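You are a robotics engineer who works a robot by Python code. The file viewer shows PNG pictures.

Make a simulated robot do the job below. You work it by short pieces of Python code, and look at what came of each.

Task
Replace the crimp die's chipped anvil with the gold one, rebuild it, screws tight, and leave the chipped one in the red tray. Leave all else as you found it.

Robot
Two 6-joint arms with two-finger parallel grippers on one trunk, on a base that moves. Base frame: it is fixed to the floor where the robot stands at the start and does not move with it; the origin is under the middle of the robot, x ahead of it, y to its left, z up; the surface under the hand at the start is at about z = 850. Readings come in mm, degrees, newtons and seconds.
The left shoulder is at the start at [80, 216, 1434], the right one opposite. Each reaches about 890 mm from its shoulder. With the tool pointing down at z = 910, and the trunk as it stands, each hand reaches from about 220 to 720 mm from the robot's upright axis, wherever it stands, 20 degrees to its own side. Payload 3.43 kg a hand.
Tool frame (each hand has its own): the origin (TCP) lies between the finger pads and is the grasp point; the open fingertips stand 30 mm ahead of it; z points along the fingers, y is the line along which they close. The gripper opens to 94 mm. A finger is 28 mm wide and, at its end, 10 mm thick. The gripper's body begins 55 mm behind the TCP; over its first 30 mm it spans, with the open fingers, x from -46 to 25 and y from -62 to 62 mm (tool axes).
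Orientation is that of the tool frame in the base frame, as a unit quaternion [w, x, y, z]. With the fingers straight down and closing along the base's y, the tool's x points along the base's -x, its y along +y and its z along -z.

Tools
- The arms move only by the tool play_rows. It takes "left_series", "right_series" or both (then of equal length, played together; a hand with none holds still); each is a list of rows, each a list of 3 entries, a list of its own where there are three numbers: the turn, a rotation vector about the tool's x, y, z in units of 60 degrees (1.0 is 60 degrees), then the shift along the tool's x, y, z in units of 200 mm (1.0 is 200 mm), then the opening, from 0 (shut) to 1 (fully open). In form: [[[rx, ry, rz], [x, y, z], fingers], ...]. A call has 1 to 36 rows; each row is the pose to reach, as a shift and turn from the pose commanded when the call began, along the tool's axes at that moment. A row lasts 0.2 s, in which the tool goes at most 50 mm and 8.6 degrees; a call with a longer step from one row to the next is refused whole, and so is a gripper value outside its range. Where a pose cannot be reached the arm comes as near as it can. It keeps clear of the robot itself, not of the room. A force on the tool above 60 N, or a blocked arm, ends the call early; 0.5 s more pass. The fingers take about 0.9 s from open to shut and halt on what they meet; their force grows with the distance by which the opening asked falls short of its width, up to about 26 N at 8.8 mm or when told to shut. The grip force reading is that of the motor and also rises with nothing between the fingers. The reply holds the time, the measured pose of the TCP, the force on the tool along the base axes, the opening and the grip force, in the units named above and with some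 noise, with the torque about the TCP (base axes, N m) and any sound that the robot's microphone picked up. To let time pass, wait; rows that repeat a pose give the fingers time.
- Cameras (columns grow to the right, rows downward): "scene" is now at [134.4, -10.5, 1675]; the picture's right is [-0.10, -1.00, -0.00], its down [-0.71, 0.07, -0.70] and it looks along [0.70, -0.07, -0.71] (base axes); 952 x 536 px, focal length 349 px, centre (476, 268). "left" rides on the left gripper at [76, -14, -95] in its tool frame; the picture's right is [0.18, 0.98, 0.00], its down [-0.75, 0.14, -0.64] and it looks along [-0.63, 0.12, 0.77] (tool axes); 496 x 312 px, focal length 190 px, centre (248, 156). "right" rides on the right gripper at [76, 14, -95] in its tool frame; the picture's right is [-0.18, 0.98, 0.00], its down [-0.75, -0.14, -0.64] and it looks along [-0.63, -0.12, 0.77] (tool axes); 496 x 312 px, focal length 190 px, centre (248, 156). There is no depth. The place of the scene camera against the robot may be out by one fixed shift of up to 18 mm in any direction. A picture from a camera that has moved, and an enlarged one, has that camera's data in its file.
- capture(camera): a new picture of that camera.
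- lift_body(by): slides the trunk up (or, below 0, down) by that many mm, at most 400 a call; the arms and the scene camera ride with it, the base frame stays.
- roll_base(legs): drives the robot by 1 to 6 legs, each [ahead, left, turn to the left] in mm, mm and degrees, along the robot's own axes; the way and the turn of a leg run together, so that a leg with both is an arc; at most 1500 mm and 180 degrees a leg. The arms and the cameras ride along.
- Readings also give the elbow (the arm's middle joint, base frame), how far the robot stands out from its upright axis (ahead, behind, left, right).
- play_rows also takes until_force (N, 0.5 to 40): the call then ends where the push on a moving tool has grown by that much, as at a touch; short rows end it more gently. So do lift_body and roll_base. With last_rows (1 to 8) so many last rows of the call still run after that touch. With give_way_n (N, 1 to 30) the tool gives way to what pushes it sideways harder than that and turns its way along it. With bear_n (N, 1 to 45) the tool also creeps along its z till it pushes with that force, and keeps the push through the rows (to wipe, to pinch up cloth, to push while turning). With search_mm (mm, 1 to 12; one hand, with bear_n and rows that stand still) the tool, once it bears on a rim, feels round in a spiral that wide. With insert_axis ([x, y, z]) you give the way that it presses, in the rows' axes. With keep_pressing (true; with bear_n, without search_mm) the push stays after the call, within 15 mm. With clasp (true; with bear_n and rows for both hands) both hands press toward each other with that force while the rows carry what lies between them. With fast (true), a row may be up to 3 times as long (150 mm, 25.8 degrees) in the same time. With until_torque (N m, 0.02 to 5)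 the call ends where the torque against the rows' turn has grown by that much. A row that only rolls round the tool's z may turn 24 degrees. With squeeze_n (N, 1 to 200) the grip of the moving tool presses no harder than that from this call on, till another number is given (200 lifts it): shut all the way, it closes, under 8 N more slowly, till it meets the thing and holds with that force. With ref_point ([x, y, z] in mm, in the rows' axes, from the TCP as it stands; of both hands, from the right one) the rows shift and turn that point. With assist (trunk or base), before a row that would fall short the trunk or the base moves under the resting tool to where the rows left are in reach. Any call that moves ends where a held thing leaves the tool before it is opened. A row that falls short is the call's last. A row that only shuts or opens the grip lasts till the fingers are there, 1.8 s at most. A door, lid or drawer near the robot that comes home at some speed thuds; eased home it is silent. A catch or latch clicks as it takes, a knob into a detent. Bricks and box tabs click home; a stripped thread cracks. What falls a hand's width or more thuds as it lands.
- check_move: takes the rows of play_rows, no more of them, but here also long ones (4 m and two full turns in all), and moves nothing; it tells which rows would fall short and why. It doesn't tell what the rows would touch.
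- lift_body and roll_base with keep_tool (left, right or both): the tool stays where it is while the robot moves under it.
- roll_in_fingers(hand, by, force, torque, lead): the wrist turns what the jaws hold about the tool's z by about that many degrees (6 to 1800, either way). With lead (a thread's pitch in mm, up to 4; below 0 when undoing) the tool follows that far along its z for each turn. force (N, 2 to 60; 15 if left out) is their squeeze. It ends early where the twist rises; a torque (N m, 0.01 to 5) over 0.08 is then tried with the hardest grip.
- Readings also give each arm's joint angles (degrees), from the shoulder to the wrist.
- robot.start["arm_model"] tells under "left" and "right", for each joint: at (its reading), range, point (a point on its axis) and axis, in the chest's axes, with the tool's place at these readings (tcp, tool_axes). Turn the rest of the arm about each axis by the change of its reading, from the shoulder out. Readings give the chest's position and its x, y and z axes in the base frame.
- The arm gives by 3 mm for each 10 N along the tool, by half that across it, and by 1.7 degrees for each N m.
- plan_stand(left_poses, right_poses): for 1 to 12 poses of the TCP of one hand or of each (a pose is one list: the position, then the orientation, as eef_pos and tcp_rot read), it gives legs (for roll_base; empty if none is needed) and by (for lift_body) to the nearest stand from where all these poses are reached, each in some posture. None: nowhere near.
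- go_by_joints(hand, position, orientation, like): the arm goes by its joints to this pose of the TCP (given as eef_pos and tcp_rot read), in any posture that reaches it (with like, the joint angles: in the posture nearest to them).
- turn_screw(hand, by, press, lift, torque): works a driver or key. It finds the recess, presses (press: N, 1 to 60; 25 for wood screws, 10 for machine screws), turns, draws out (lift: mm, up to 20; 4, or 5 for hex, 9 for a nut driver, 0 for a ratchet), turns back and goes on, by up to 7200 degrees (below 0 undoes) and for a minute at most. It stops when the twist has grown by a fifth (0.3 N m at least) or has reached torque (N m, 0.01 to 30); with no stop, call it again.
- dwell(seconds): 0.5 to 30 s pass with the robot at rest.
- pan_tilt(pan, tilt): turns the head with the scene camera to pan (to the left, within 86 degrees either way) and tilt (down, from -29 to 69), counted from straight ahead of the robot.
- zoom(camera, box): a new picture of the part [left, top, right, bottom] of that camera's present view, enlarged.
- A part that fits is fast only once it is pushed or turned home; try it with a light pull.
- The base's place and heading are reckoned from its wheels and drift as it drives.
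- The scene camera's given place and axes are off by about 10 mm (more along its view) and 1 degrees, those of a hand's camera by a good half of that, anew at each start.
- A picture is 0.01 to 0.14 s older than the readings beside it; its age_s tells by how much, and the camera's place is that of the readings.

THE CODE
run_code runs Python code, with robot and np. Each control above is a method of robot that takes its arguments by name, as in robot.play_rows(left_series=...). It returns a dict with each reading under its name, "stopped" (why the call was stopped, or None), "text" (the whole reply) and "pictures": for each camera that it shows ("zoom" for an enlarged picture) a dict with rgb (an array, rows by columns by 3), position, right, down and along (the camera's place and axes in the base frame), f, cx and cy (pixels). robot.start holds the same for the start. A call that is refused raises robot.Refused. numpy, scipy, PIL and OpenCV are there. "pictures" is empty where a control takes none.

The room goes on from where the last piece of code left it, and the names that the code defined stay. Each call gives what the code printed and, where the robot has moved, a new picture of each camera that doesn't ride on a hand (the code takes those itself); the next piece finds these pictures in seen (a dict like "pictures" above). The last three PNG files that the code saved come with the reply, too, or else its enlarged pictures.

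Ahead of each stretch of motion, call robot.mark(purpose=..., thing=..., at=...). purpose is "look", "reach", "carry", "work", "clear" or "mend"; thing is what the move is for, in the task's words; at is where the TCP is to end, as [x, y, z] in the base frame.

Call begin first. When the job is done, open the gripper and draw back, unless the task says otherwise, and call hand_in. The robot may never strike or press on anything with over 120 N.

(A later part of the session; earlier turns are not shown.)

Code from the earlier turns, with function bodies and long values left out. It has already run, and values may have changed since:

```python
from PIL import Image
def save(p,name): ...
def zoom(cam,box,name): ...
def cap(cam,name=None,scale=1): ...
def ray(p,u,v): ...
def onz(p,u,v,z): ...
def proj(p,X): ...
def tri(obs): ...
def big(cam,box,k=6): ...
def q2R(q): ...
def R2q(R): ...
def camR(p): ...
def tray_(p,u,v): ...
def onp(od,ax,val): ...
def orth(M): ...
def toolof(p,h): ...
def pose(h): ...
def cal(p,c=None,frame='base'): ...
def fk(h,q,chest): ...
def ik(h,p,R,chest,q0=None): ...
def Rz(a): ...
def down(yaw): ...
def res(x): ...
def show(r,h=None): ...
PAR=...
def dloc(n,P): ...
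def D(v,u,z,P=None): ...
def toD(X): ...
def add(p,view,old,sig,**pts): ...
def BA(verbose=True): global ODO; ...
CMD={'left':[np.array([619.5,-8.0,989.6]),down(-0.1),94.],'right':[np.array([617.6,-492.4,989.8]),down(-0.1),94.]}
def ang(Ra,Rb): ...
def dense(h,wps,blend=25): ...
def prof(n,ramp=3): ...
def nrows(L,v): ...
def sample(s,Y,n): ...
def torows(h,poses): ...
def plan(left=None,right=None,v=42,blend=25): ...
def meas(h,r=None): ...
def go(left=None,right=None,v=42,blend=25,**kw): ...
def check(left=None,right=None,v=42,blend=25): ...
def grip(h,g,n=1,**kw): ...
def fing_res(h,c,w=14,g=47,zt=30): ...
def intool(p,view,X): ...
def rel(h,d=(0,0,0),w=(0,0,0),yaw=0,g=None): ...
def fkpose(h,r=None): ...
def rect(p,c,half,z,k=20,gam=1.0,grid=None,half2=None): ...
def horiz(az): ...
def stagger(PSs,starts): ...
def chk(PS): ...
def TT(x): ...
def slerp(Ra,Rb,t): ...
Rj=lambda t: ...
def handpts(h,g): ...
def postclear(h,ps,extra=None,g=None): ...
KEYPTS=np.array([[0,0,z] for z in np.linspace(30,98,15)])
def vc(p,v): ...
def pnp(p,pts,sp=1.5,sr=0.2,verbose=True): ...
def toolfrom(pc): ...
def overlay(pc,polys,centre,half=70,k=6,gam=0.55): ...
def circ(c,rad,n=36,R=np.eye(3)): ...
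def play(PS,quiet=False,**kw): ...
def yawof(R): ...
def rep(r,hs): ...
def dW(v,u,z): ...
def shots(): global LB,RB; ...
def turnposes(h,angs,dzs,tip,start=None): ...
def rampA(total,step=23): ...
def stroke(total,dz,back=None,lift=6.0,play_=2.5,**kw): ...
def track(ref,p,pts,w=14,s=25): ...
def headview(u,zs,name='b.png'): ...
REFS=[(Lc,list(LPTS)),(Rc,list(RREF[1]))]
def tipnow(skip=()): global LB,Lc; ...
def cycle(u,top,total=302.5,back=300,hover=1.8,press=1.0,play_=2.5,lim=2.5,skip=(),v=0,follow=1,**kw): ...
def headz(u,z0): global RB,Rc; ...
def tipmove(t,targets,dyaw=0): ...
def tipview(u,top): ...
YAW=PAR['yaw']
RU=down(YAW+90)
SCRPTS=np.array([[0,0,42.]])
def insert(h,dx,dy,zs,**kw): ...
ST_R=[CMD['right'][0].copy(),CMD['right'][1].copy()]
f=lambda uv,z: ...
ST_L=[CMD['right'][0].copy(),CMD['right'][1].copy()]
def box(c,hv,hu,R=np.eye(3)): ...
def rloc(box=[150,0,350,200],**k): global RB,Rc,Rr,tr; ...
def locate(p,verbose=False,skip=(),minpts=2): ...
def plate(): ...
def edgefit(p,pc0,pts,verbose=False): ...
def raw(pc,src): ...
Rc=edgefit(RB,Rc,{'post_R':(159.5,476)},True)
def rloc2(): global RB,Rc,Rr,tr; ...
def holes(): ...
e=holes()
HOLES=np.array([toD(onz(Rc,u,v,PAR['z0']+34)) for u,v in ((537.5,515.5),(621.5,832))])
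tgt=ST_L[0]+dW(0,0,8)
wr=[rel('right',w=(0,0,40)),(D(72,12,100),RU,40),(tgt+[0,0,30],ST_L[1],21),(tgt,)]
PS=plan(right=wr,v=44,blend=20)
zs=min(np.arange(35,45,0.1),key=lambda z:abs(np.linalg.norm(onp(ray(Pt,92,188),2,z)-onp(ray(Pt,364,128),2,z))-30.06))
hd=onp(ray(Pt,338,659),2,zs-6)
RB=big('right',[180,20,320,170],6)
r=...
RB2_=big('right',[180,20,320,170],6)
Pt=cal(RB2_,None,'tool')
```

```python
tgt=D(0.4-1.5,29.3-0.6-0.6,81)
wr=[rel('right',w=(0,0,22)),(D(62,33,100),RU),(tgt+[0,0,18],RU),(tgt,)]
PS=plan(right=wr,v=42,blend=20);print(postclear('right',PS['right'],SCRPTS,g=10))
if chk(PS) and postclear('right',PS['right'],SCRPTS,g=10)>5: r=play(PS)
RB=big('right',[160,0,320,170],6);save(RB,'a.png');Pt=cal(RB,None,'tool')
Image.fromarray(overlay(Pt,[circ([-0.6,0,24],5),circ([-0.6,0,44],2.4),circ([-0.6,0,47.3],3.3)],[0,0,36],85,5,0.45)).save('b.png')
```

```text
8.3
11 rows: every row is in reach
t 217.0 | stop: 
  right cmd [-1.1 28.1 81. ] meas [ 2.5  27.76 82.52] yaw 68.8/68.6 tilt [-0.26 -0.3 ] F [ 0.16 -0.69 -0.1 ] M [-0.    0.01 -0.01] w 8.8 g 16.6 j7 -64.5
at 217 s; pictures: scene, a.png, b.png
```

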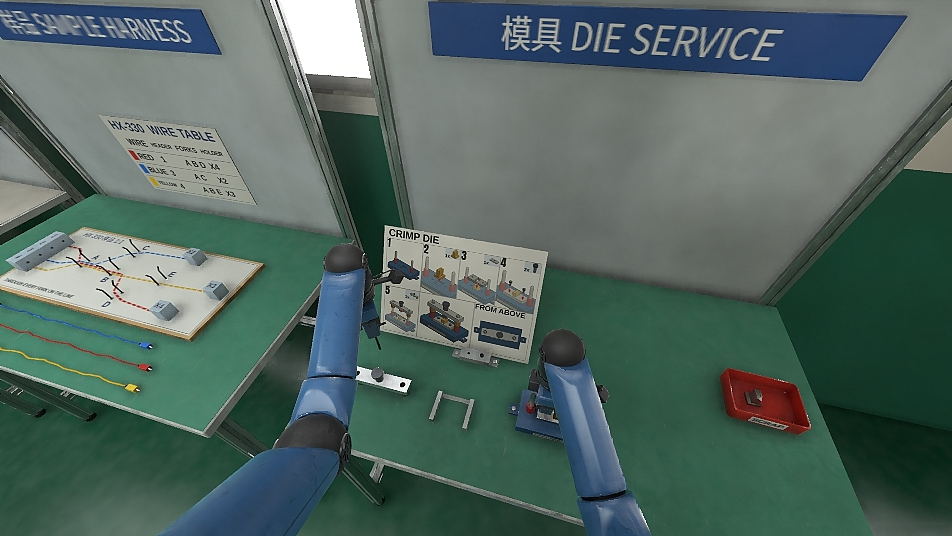

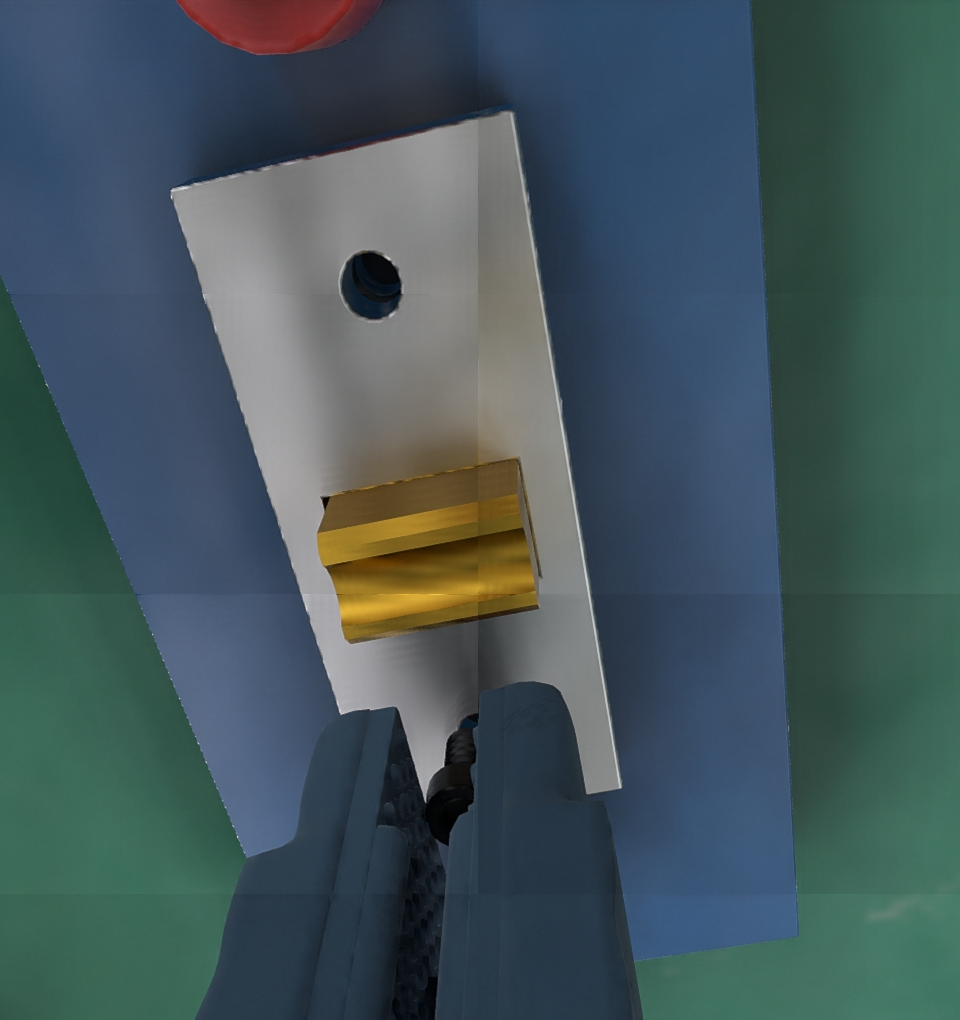

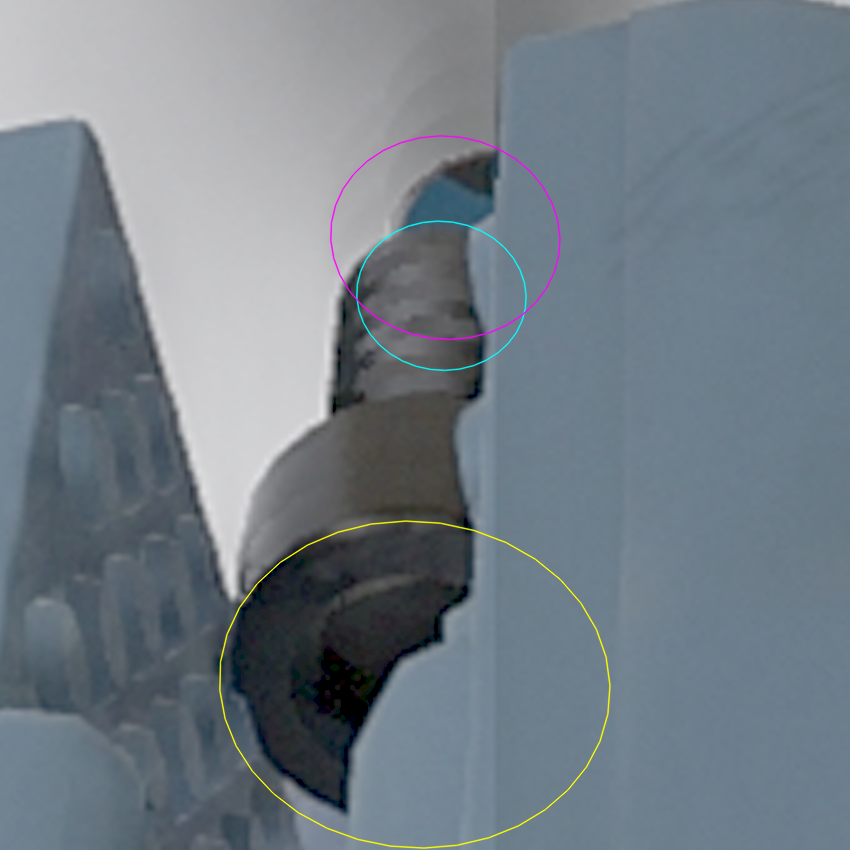

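```python
RP=dict(cl_brt=(171,191),cl_frt=(512,111),cl_flt=(622,788),hole_R=(371.5,286))
PAR['CL']=41.9;PAR['CW']=18.85
Rc=pnp(RB,RP);REFS[:]=[x for x in REFS if x[0]['cam']=='left' or np.linalg.norm(x[0]['position']-Rc['position'])>20];REFS.append((Rc,list(RP)));tr,Rr=toolfrom(Rc)
ST=np.array([-0.65,-0.05,44]);print('tip in plate frame',toD(tr+Rr@ST))
def stip(box=[160,0,320,170]):
    global RB,Rc,tr,Rr
    RB=big('right',box,6);Rc=locate(RB);tr,Rr=toolfrom(Rc);t=toD(tr+Rr@ST);print('tip',t,Rc['found']);return t
t=toD(tr+Rr@ST)
r=play({'right':[rel('right',w=dW(-0.3,0.2,-(t[2]-35.8)*f)) for f in (0.5,0.8,0.95,1)]})
t=stip()
def feed(t,u,gain=0.9,F=3.5):
    ex,ey=-t[0]*gain,(u-t[1])*gain
    return play({'right':[rel('right',w=dW(ex,ey,min(z-t[2],0.3))) for z in (35.5,35,34.3,33.3,32,30,27.5,25.5,24.2,23,22,21)]},until_force=F)
if np.hypot(t[0],t[1]-29)<1.8:
    r=feed(t,29);t=stip()
save(RB,'a.png')
```

```text
pnp [-0.95  0.42  0.29  0.04  0.1  -0.03] maxres 1.3
tip in plate frame [ 1.64 27.97 37.87]
t 217.9 | stop: 
  right cmd [-1.4  28.3  78.93] meas [-0.46 28.69 80.65] yaw 68.8/68.6 tilt [-0.26 -0.32] F [-0.09 -0.04  0.6 ] M [-0.02  0.02  0.03] w 8.8 g 16.6 j7 -64.3
tip [ 0.38 28.93 36.77] ['cl_brt', 'cl_frt', 'cl_flt', 'hole_R']
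t 220.2 | stop: stopped in row 9 (right hand): the force on the tool changed by as much as was asked; the commanded pose now lies on the row's line, as far 
  right cmd [-1.74 28.37 69.41] meas [-0.34 28.19 69.9 ] yaw 68.8/68.7 tilt [-0.29 -0.36] F [-0.63 -0.03  1.3 ] M [-0.02 -0.01  0.03] w 8.8 g 16.7 j7 -64.3
tip [-0.4  28.37 25.9 ] ['cl_brt', 'cl_frt', 'hole_R']
at 220 s; pictures: scene, a.png
```

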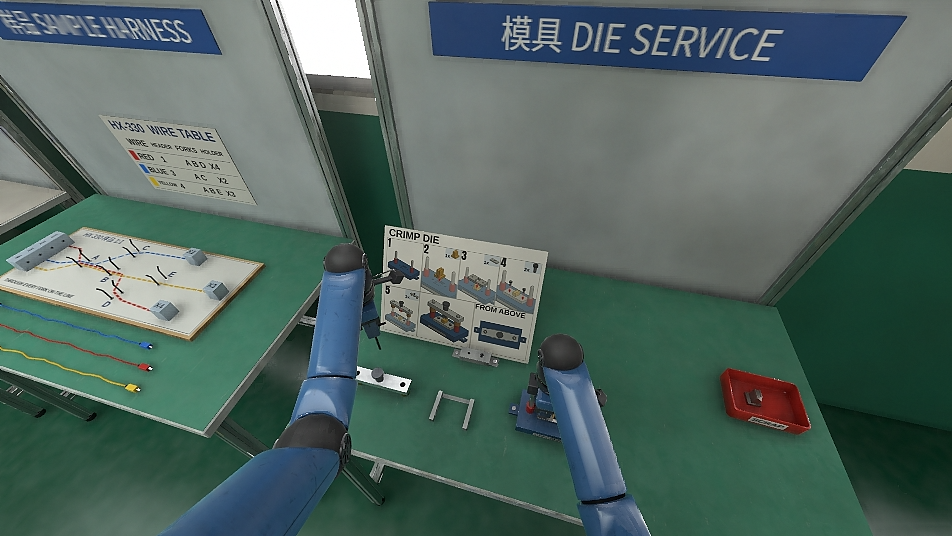

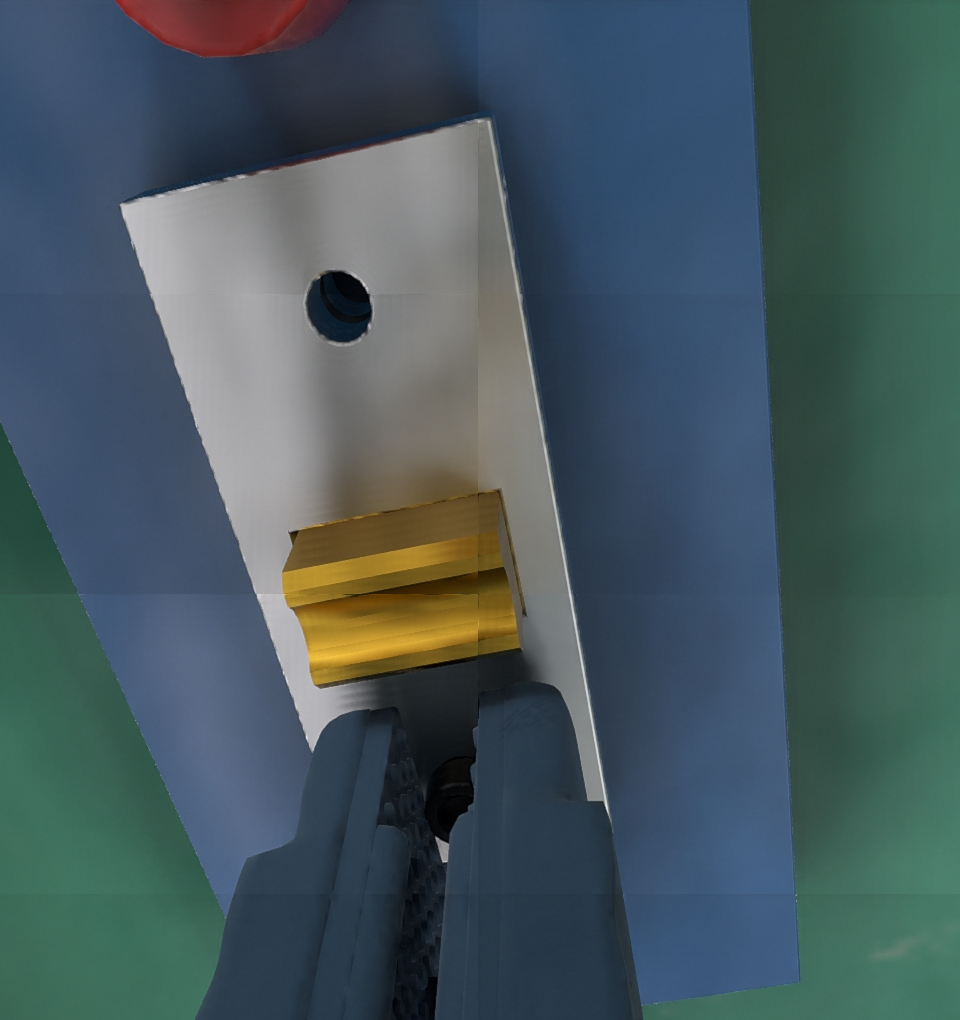

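```python
ST=np.array([-1.5,-0.3,45.4])
RBw=big('right',[100,0,320,190],5)
Rp=locate(RBw);Re=edgefit(RBw,Rp,{'base_flt':((800/6+60)*5,982/6*5)},True);tr,Rr=toolfrom(Re)
print('tip in die frame',toD(tr+Rr@ST),'tool',toD(tr))
print('plate holes in die frame',[toD(onz(Re,*proj(Rp,D(0,u,34)),PAR['z0']+34)) for u in (-29,29)])
print([toD(onz(Re,(u/6+60)*5,v/6*5,PAR['z0']+34)) for u,v in ((120,205),(490,119),(339,308),(603,795),(308,748))])
Image.fromarray(overlay(Re,[circ(D(0,-29,24),3),circ(D(0,-29,34),3.3),circ(D(0,-60,52),10)],D(0,-38,30),130,3,0.45)).save('b.png')
```

```text
edges 78 [-1.63 -0.63  1.53 -0.01 -0.02  0.05] 0.09685480006298303
tip in die frame [ 0.23 30.11 23.42] tool [ 0.12 28.92 68.83]
plate holes in die frame [array([  0.33, -28.28,  34.  ]), array([ 0.17, 29.37, 34.  ])]
[array([ 19.1 , -41.08,  34.  ]), array([-18.37, -41.01,  34.  ]), array([  0.43, -28.26,  34.  ]), array([-17.96,  35.82,  34.  ]), array([19.48, 21.04, 34.  ])]
at 220 s; pictures: b.png
```

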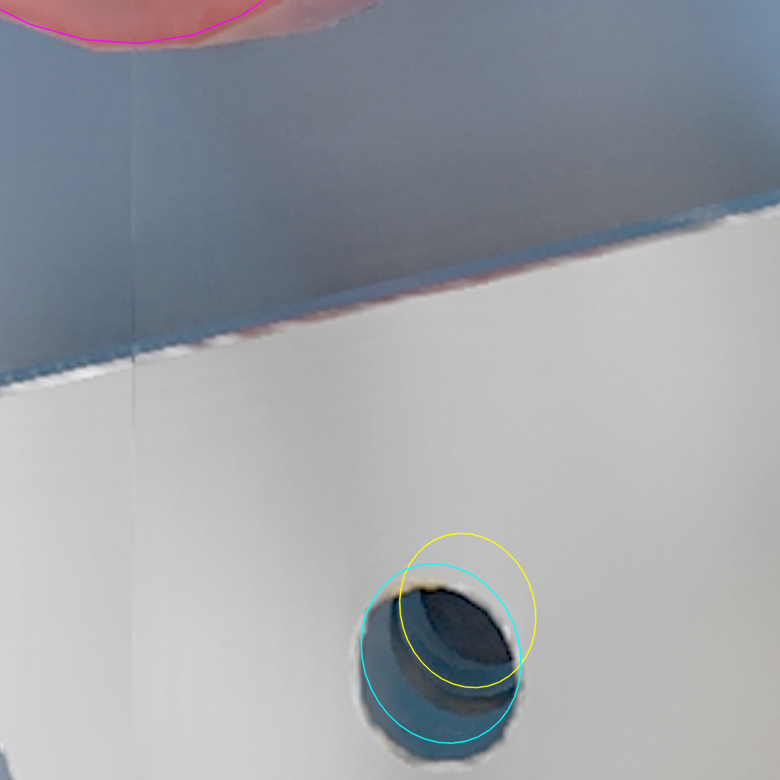

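```python
robot.mark(purpose='work',thing='left screw',at=CMD['right'][0].tolist())
r=play({'right':turnposes('right',[-2,-6,-11,-16,-20],[-0.8,-1.3,-1.3,-1.3,-1.3],ST*[1,1,0],start=(CMD['right'][0]+dW(-0.1,-0.5,0),CMD['right'][1],0))},until_force=12)
RB=big('right',[140,0,360,190],4);save(RB,'b.png')
if not r['stopped']:
    robot.mark(purpose='clear',thing='left screw',at=(CMD['right'][0]+[0,0,30]).tolist())
    r=grip('right',18)
RB=big('right',[140,0,360,190],5);save(RB,'a.png')
```

```text
t 221.6 | stop: 
  right cmd [-2.34 28.06 68.11] meas [-0.18 28.39 68.92] yaw 48.8/48.8 tilt [-0.02 -0.35] F [3.35 2.16 1.2 ] M [ 0.02 -0.06  0.03] w 8.8 g 16.7 j7 -44.5
t 222.2 | stop: 
  right cmd [-2.34 28.06 68.11] meas [-1.28 27.67 69.  ] yaw 48.8/48.7 tilt [-0.11 -0.39] F [-0.82 -0.1  -0.5 ] M [ 0.02 -0.02  0.02] w 17.9 g 0.1 j7 -44.3
  extra: ['left_mean force: [-0.01, -0.16, -0.01]', 'right_mean force: [1.53, -0.34, 0.7]']
at 222 s; pictures: scene, b.png, a.png
```

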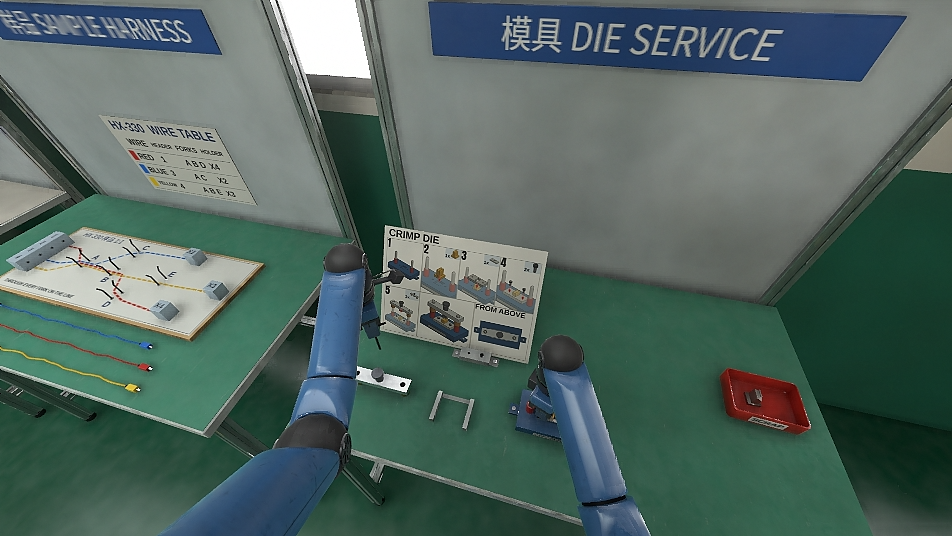

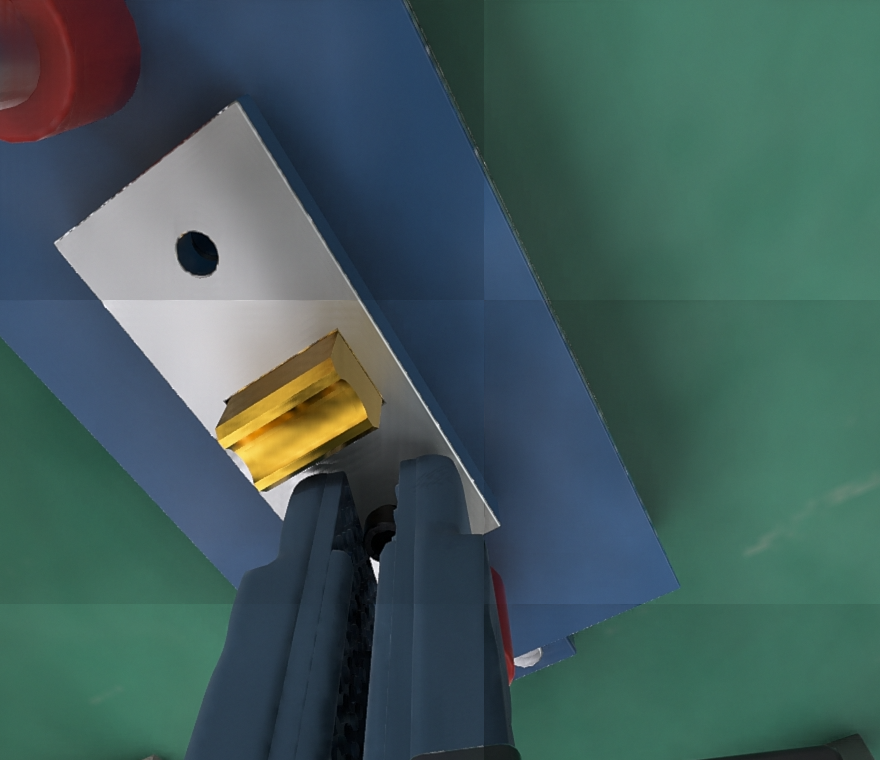

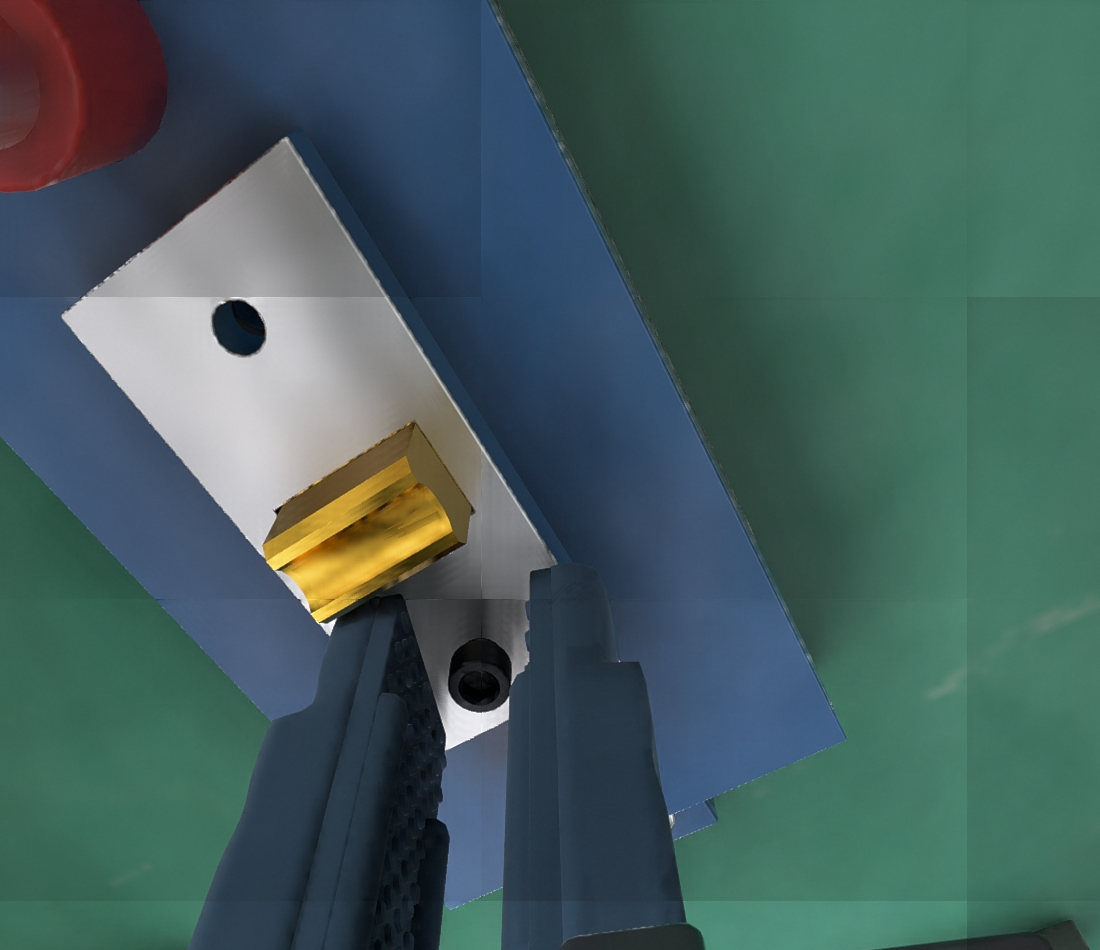

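```python
Re=edgefit(RB,cal(RB),{'base_flt':(846,739),'base_blt':(451,910)},True)
print('head',toD(onz(Re,479,686,PAR['z0']+43.9)),'hole R',toD(onz(Re,239,327,PAR['z0']+34)))
tgt=ST_R[0]+dW(0.6,-0.3,10)
wr=[rel('right',w=(0,0,26)),(D(62,33,100),RU,21),(tgt+[0,0,30],ST_R[1],21),(tgt,)]
PS=plan(right=wr,v=44,blend=20);print(postclear('right',PS['right']))
robot.mark(purpose='reach',thing='right screw',at=ST_R[0].tolist())
if chk(PS) and postclear('right',PS['right'])>4.5:
    r=play(PS)
    RB=big('right',[180,50,320,200],6);save(RB,'a.png')
```

```text
edges 64 [-0.99  0.15  1.54 -0.   -0.02 -0.01] 0.19948409948929724
head [ 0.  28.9 43.9] hole R [  0.33 -28.4   34.  ]
5.1
11 rows: every row is in reach
t 224.9 | stop: 
  right cmd [109.26 202.32  57.2 ] meas [111.35 201.67  57.61] yaw 68.8/68.8 tilt [-0.28 -0.27] F [ 1.03  0.4  -0.1 ] M [0.02 0.02 0.04] w 20.7 g 0.0 j7 -53.1
at 225 s; pictures: scene, a.png
```

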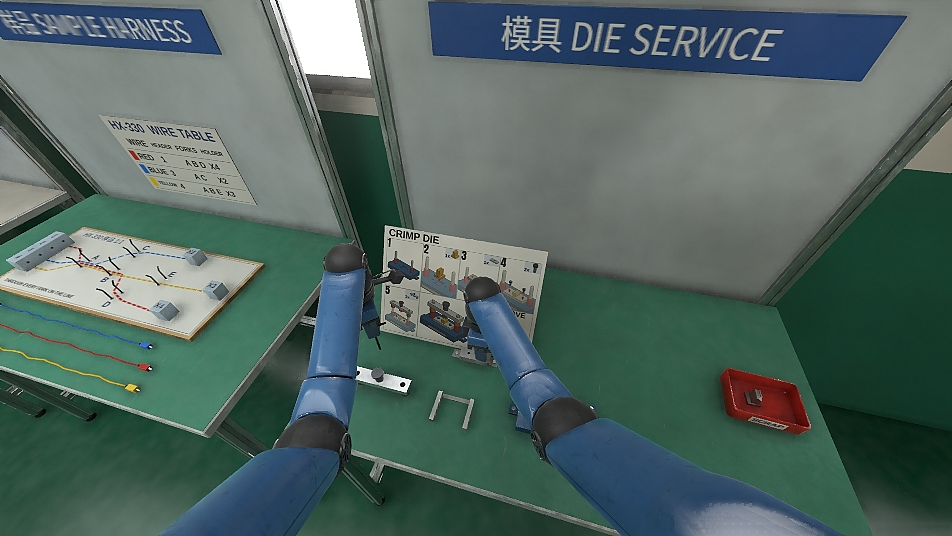

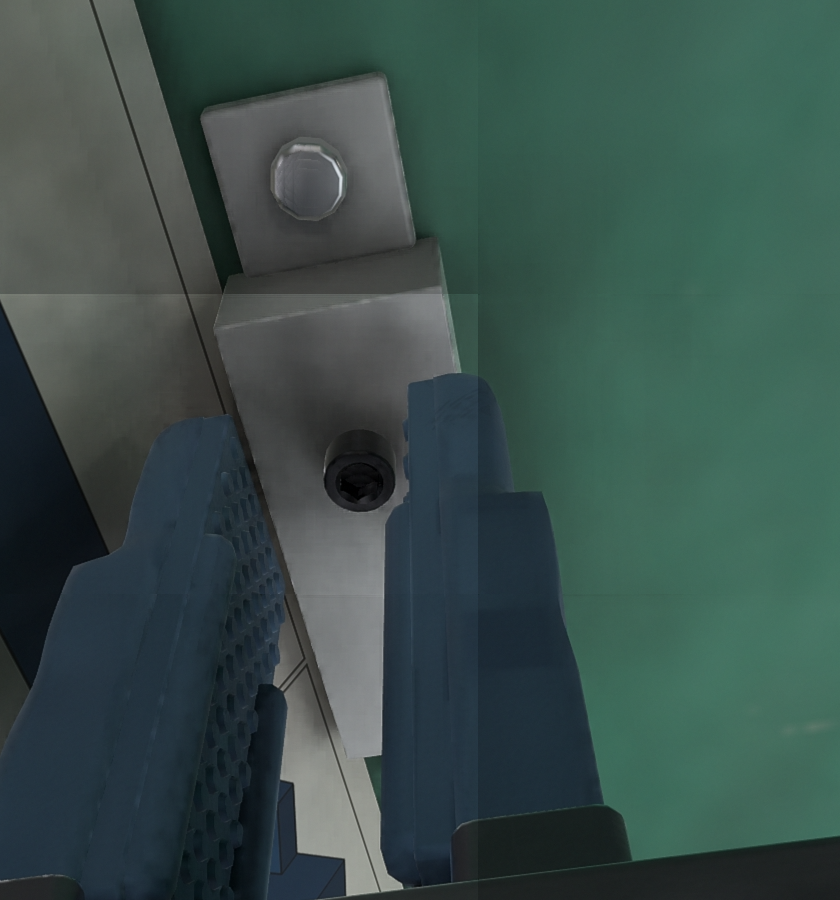

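```python
Pt=cal(RB,None,'tool')
zs=min(np.arange(35,45,0.1),key=lambda z:abs(np.linalg.norm(onp(ray(Pt,214,331),2,z)-onp(ray(Pt,442,286),2,z))-30.06))
hd=onp(ray(Pt,360,482),2,40.8-6);print(zs,hd)
r=insert('right',hd[0]*0.6,hd[1]*0.6,[3,6,8.2,9.2,9.7],until_force=3)
r=grip('right',0)
RB=big('right',[180,50,320,200],6);save(RB,'b.png')
if 7<r['right_grip_width']<10.5:
    robot.mark(purpose='carry',thing='right screw',at=D(0,-29,69).tolist())
    r=go(right=[rel('right',w=(0,0,19))],v=5,until_force=8)
    if not r['stopped'] and r['right_grip_width']>7:
        tgt=D(-1.4,-29-0.9,79.5)
        wr=[rel('right',w=(0,0,22)),(D(64,-24,100),RU),(tgt+[0,0,20],RU),(tgt,)]
        PS=plan(right=wr,v=42,blend=20);print(postclear('right',PS['right'],SCRPTS,g=10))
        if chk(PS) and postclear('right',PS['right'],SCRPTS,g=10)>5: r=play(PS)
RB=big('right',[150,0,320,200],5);save(RB,'a.png');Pt=cal(RB,None,'tool')
Image.fromarray(overlay(Pt,[circ(ST-[0,0,20],5),circ(ST,2.4)],[0,0,36],70,6,0.45)).save('c.png')
```

```text
41.20000000000009 [-1.85  1.81 34.8 ]
t 226.6 | stop: stopped in row 5 (right hand): the force on the tool changed by as much as was asked; the commanded pose now lies on the row's line, as far 
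  right cmd [108.17 203.43  47.5 ] meas [109.68 204.17  47.94] yaw 68.8/68.8 tilt [-0.21 -0.17] F [-0.5  -0.09  1.6 ] M [ 0.02 -0.02 -0.06] w 20.7 g 0.0 j7 -52.8
t 227.8 | stop: 
  right cmd [108.17 203.43  47.5 ] meas [109.45 204.16  47.94] yaw 68.8/68.8 tilt [-0.18 -0.25] F [ 0.81 -0.44  0.8 ] M [ 0.01  0.01 -0.03] w 9.1 g 17.4 j7 -52.7
  extra: ['left_mean force: [-0.19, 0.1, 0.07]', 'right_mean force: [0.07, -0.11, 1.25]']
t 229.3 | stop: 
  right cmd [108.17 203.43  66.5 ] meas [109.23 203.62  66.09] yaw 68.8/68.8 tilt [-0.11 -0.18] F [0.21 0.3  0.4 ] M [ 0.   -0.01 -0.04] w 9.1 g 16.3 j7 -52.7
6.5
12 rows: every row is in reach
t 232.0 | stop: 
  right cmd [ -1.4 -29.9  79.5] meas [  2.42 -29.44  82.7 ] yaw 68.8/68.7 tilt [-0.2 -0.2] F [-0.86 -0.55  0.2 ] M [-0.01 -0.03  0.  ] w 9.1 g 16.1 j7 -73.4
at 232 s; pictures: scene, b.png, a.png, c.png
```

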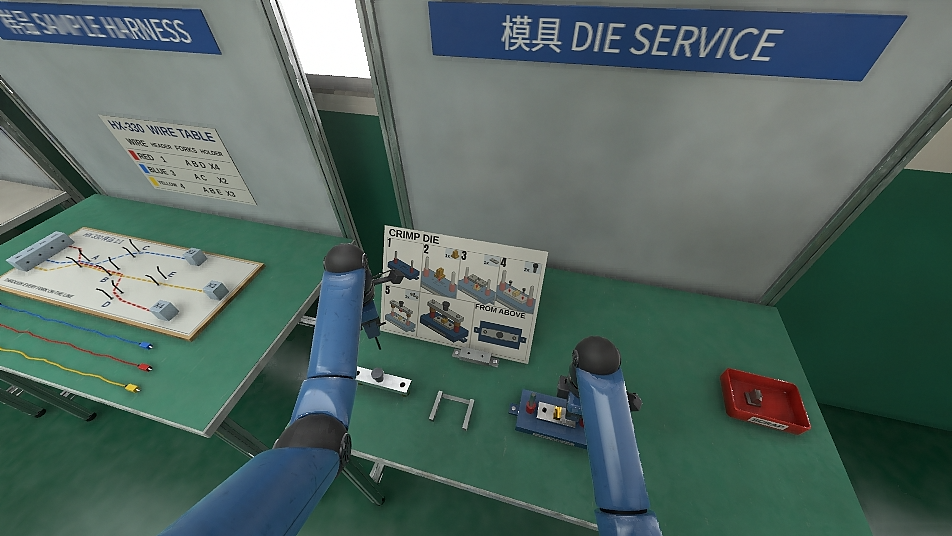

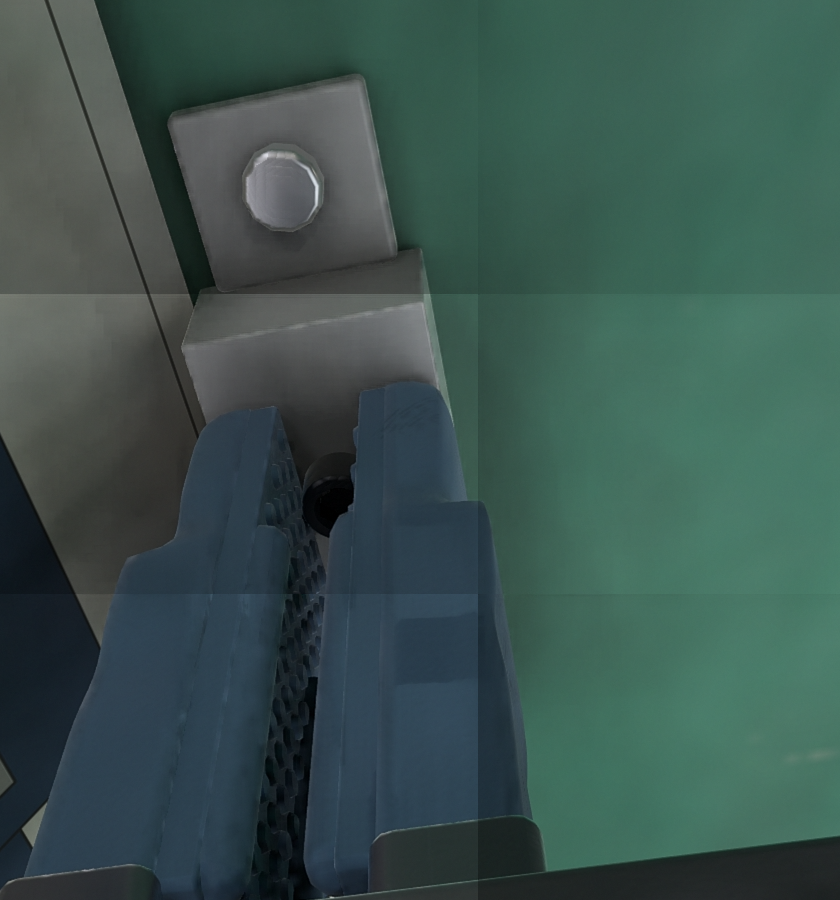

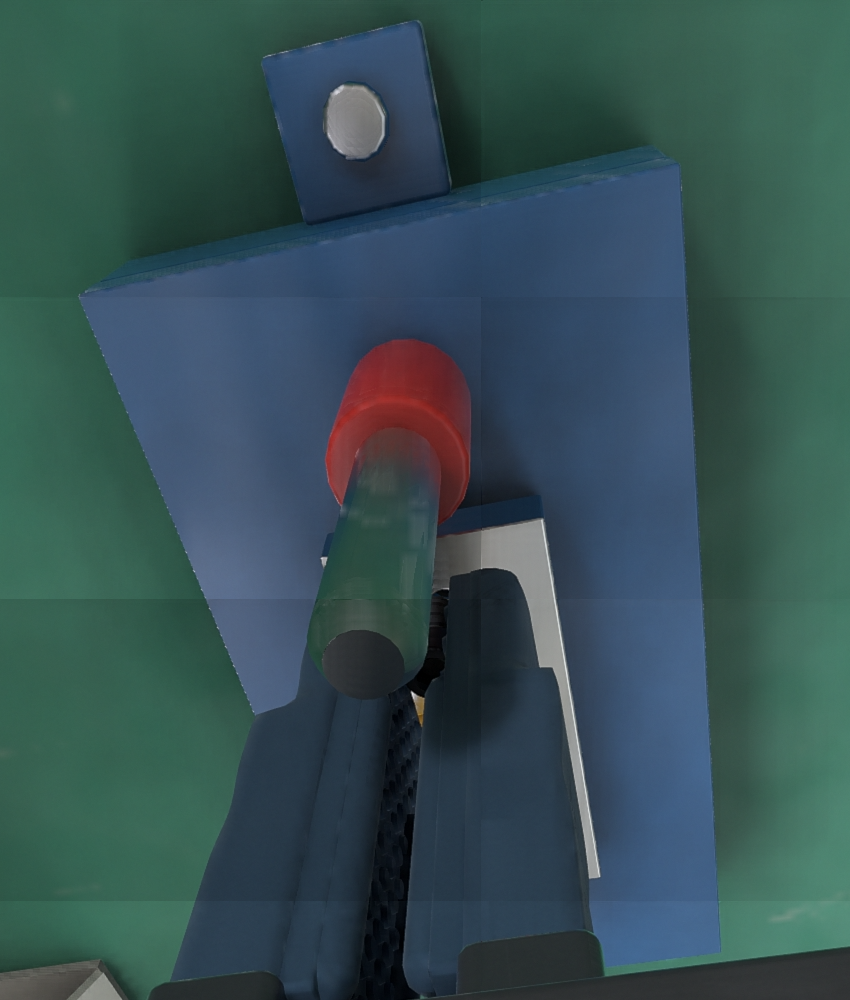

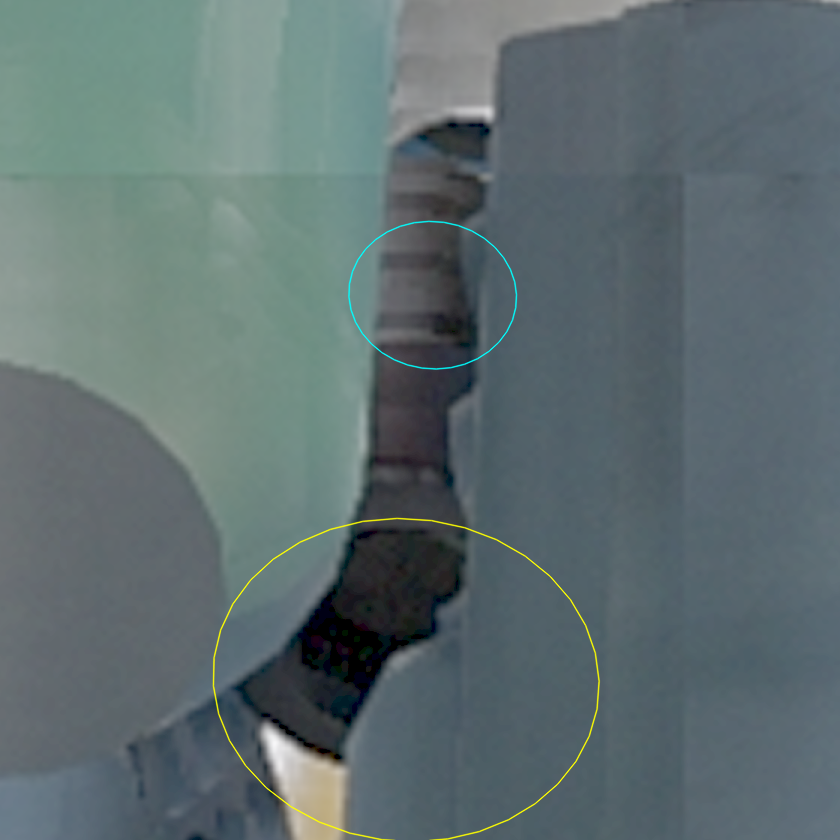

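```python
ST=np.array([0.55,-0.2,45.4])
RP=dict(post_R=(363,664),base_frt=(680,165),base_brt=(79,296),base_flt=(721,951),bolt_R=(355,121))
Rc=pnp(RB,RP);REFS[:]=[x for x in REFS if x[0]['cam']=='left' or np.linalg.norm(x[0]['position']-Rc['position'])>25];REFS.append((Rc,list(RP)));tr,Rr=toolfrom(Rc)
cs=np.array([toD(onz(Rc,*uv,PAR['z0']+34)) for uv in ((543,517),(321,558),(600,876))]);print(cs)
hv=(cs[0,0]+cs[1,0])/2;hu=(cs[0,1]+cs[1,1])/2+12.9;print('hole',hv,hu)
t=toD(tr+Rr@ST);print(t)
r=play({'right':[rel('right',w=dW(-0.3,0.4,-(t[2]-35.7)*f)) for f in (0.5,0.8,0.95,1)]})
BX=[150,0,320,200]
t=stip(BX)
if np.hypot(t[0]-hv,t[1]-hu)<1.8:
    r=feed(t-[hv,0,0],hu);t=stip(BX)
save(RB,'a.png')
```

```text
pnp [-0.49  0.13  0.37  0.1  -0.01  0.  ] maxres 1.3
[[-18.44 -41.52  34.  ]
 [ 19.18 -41.4   34.  ]
 [-18.24  42.33  34.  ]]
hole 0.37075065755824 -28.56336861948123
[  1.74 -29.98  37.03]
t 232.9 | stop: 
  right cmd [ -1.7  -29.5   78.17] meas [ -0.46 -28.81  80.55] yaw 68.8/68.8 tilt [-0.12 -0.16] F [-0.04  0.09 -0.8 ] M [ 0.01  0.01 -0.01] w 9.1 g 16.6 j7 -73.4
tip [ -0.27 -30.27  35.2 ] ['base_frt', 'base_brt', 'base_flt', 'bolt_R']
at 233 s; pictures: scene, a.png
```

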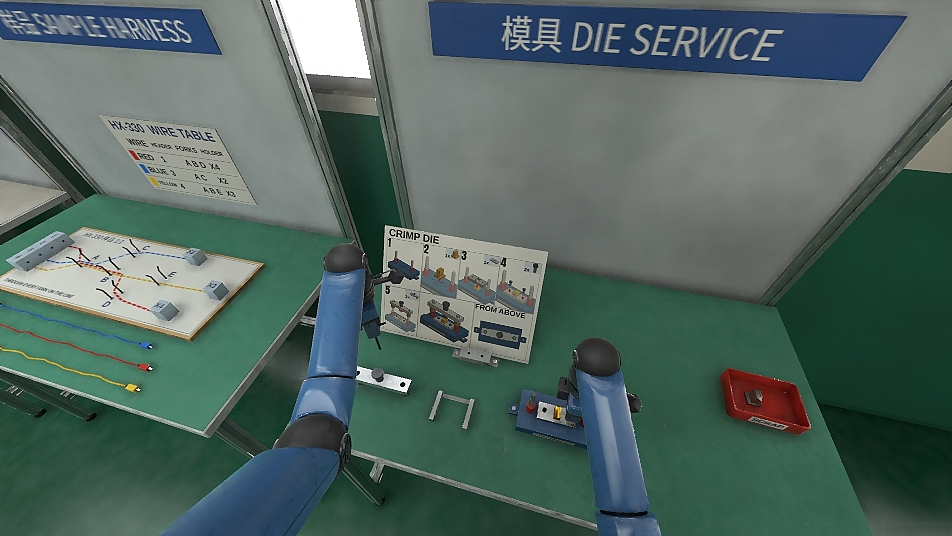

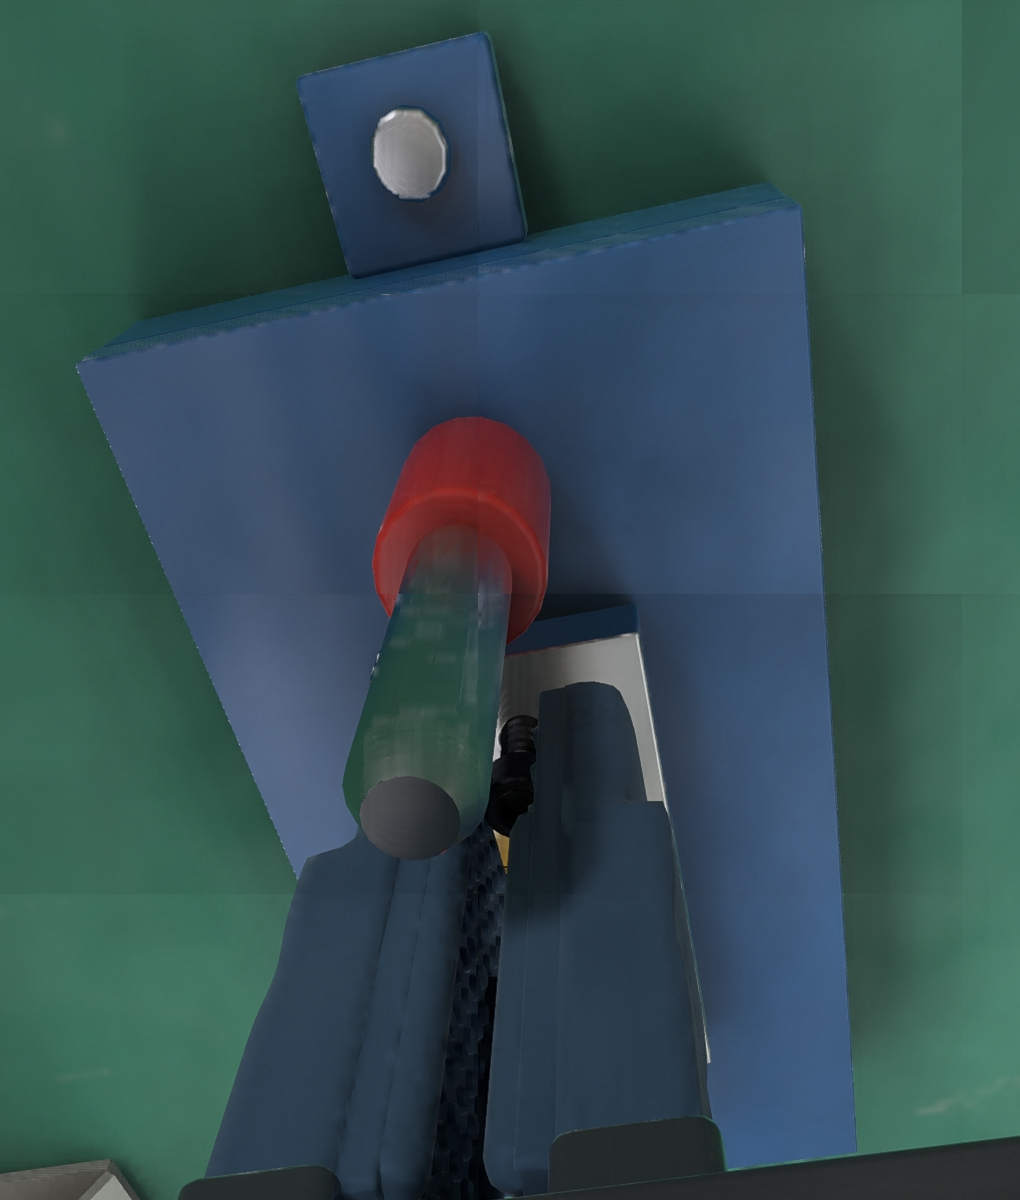

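```python
RP=dict(post_R=(409.5,818),base_frt=(801,207),base_brt=(76,367),base_flt=(857,1151),bolt_R=(409,154))
Rc=pnp(RB,RP);REFS.append((Rc,list(RP)));tr,Rr=toolfrom(Rc);t=toD(tr+Rr@ST);print(t)
r=feed(t-[hv,0,0],hu,gain=0.85);t=stip(BX);save(RB,'a.png')
```

```text
pnp [ 0.72 -0.19  0.02  0.04 -0.01  0.07] maxres 1.7
[ -0.29 -30.37  35.07]
t 235.6 | stop: stopped in row 11 (right hand): the force on the tool changed by as much as was asked; the commanded pose now lies on the row's line, as far
  right cmd [ -1.14 -27.96  68.41] meas [  0.12 -28.07  68.9 ] yaw 68.8/68.7 tilt [-0.16 -0.36] F [ 0.32 -3.31  1.1 ] M [-0.05 -0.04  0.02] w 9.0 g 16.2 j7 -73.0
tip [  0.15 -28.92  23.71] ['base_frt', 'base_brt', 'bolt_R']
at 236 s; pictures: scene, a.png
```

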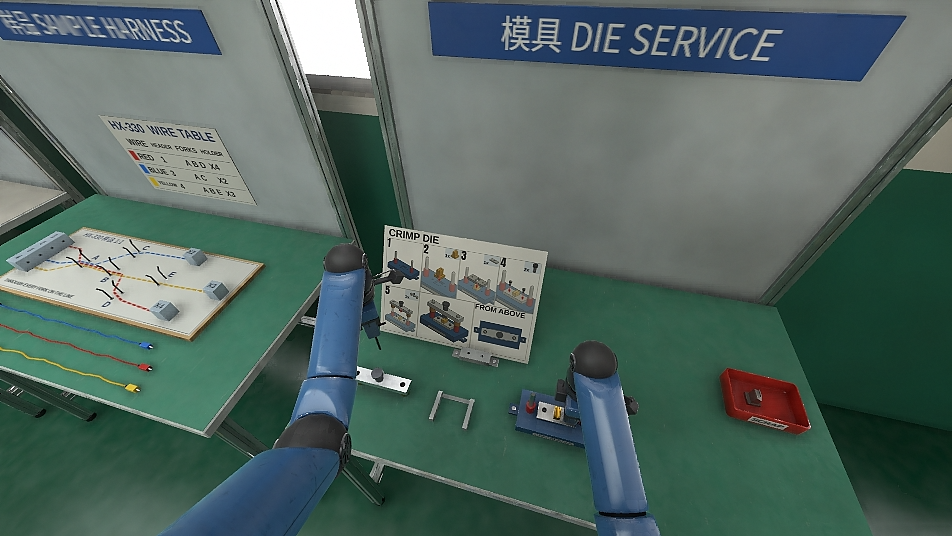

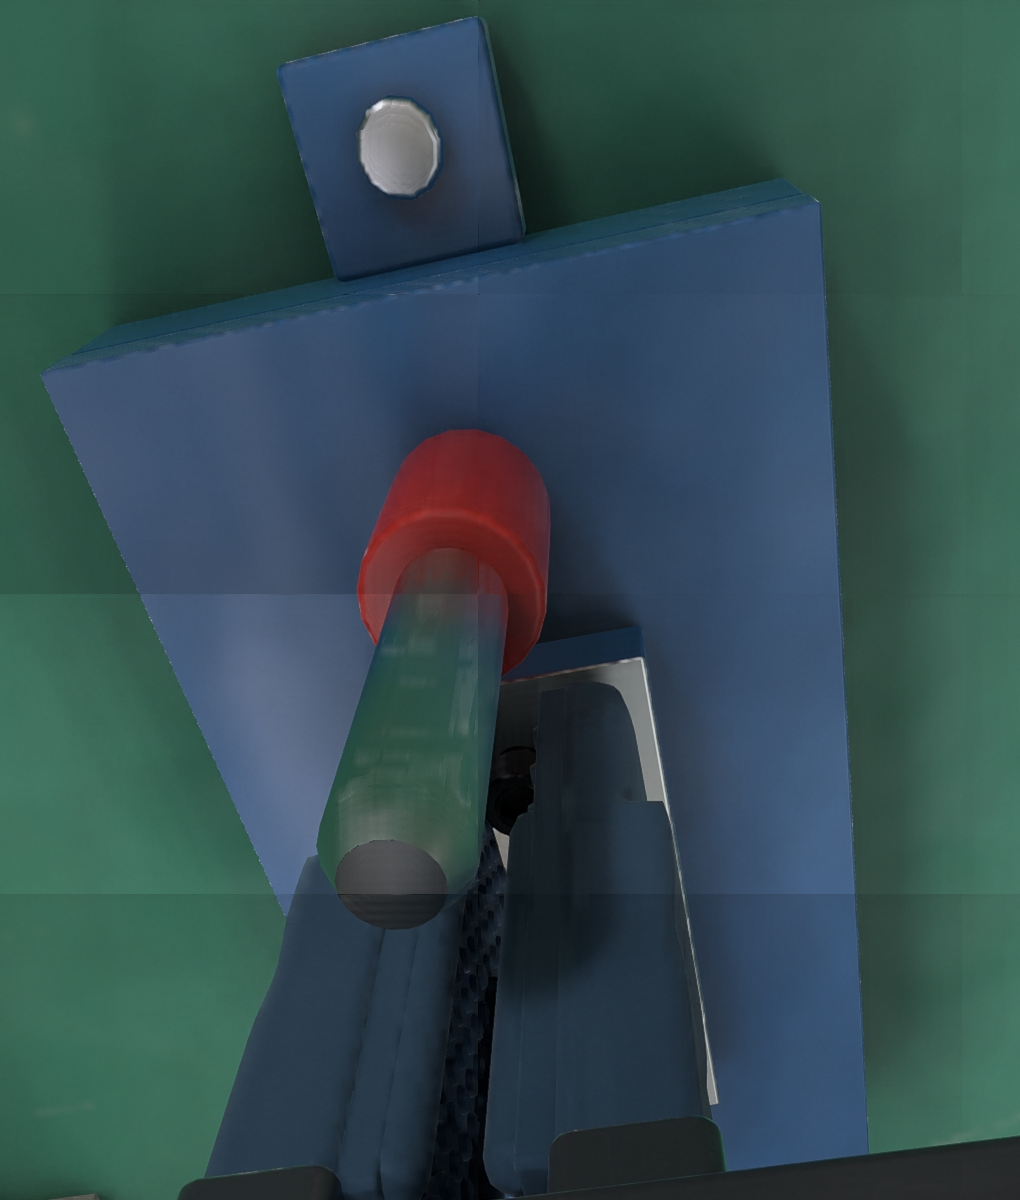

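```python
robot.mark(purpose='work',thing='right screw',at=CMD['right'][0].tolist())
r=play({'right':turnposes('right',[-2,-6,-11,-16,-20],[-0.8,-1.3,-1.3,-1.3,-1.3],ST*[1,1,0],start=(CMD['right'][0]+dW(0,-0.7,0),CMD['right'][1],0))},until_force=12)
if not r['stopped']:
    robot.mark(purpose='clear',thing='right screw',at=D(-15,-235,105).tolist())
    r=grip('right',18,squeeze_n=200)
    wr=[rel('right',w=(0,0,24)),(D(-62,-33,97),down(YAW+80),20),(D(-60,-110,102),down(40),24),(D(-15,-235,105),down(0),24)]
    wl=[(D(38,20,165),),(D(-1.8,-28.5,165),),(D(-1.8,-28.5,153),)]
    PS=stagger({'right':plan(right=wr,v=46,blend=18)['right'],'left':plan(left=wl,v=46)['left']},{'right':0,'left':6})
    print(postclear('right',PS['right']),postclear('left',PS['left'],KEYPTS))
    if chk(PS) and postclear('right',PS['right'])>4:
        robot.mark(purpose='reach',thing='right screw',at=D(0,-29,140).tolist())
        r=play(PS)
        LB=big('left',[170,20,330,170],6);save(LB,'a.png')
        print(headz(-29,44)-0.3,headz(29,44)-0.3);save(RB,'b.png')
```

```text
t 237.0 | stop: 
  right cmd [ -0.94 -28.63  67.11] meas [  0.9  -28.06  68.78] yaw 48.8/48.8 tilt [ 0.17 -0.36] F [ 1.09 -2.8   2.9 ] M [-0.04  0.    0.03] w 9.0 g 16.6 j7 -53.0
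t 238.1 | stop: 
  right cmd [ -0.94 -28.63  67.11] meas [  1.23 -28.04  68.4 ] yaw 48.8/48.8 tilt [ 0.04 -0.36] F [-0.8   0.12  1.  ] M [ 0.03 -0.01  0.  ] w 17.9 g 0.0 j7 -53.1
  extra: ['left_mean force: [-0.07, -0.01, 0.11]', 'right_mean force: [-0.21, -0.06, 0.38]']
3.8 22.1
20 rows: every row is in reach
at 238 s; pictures: scene
```

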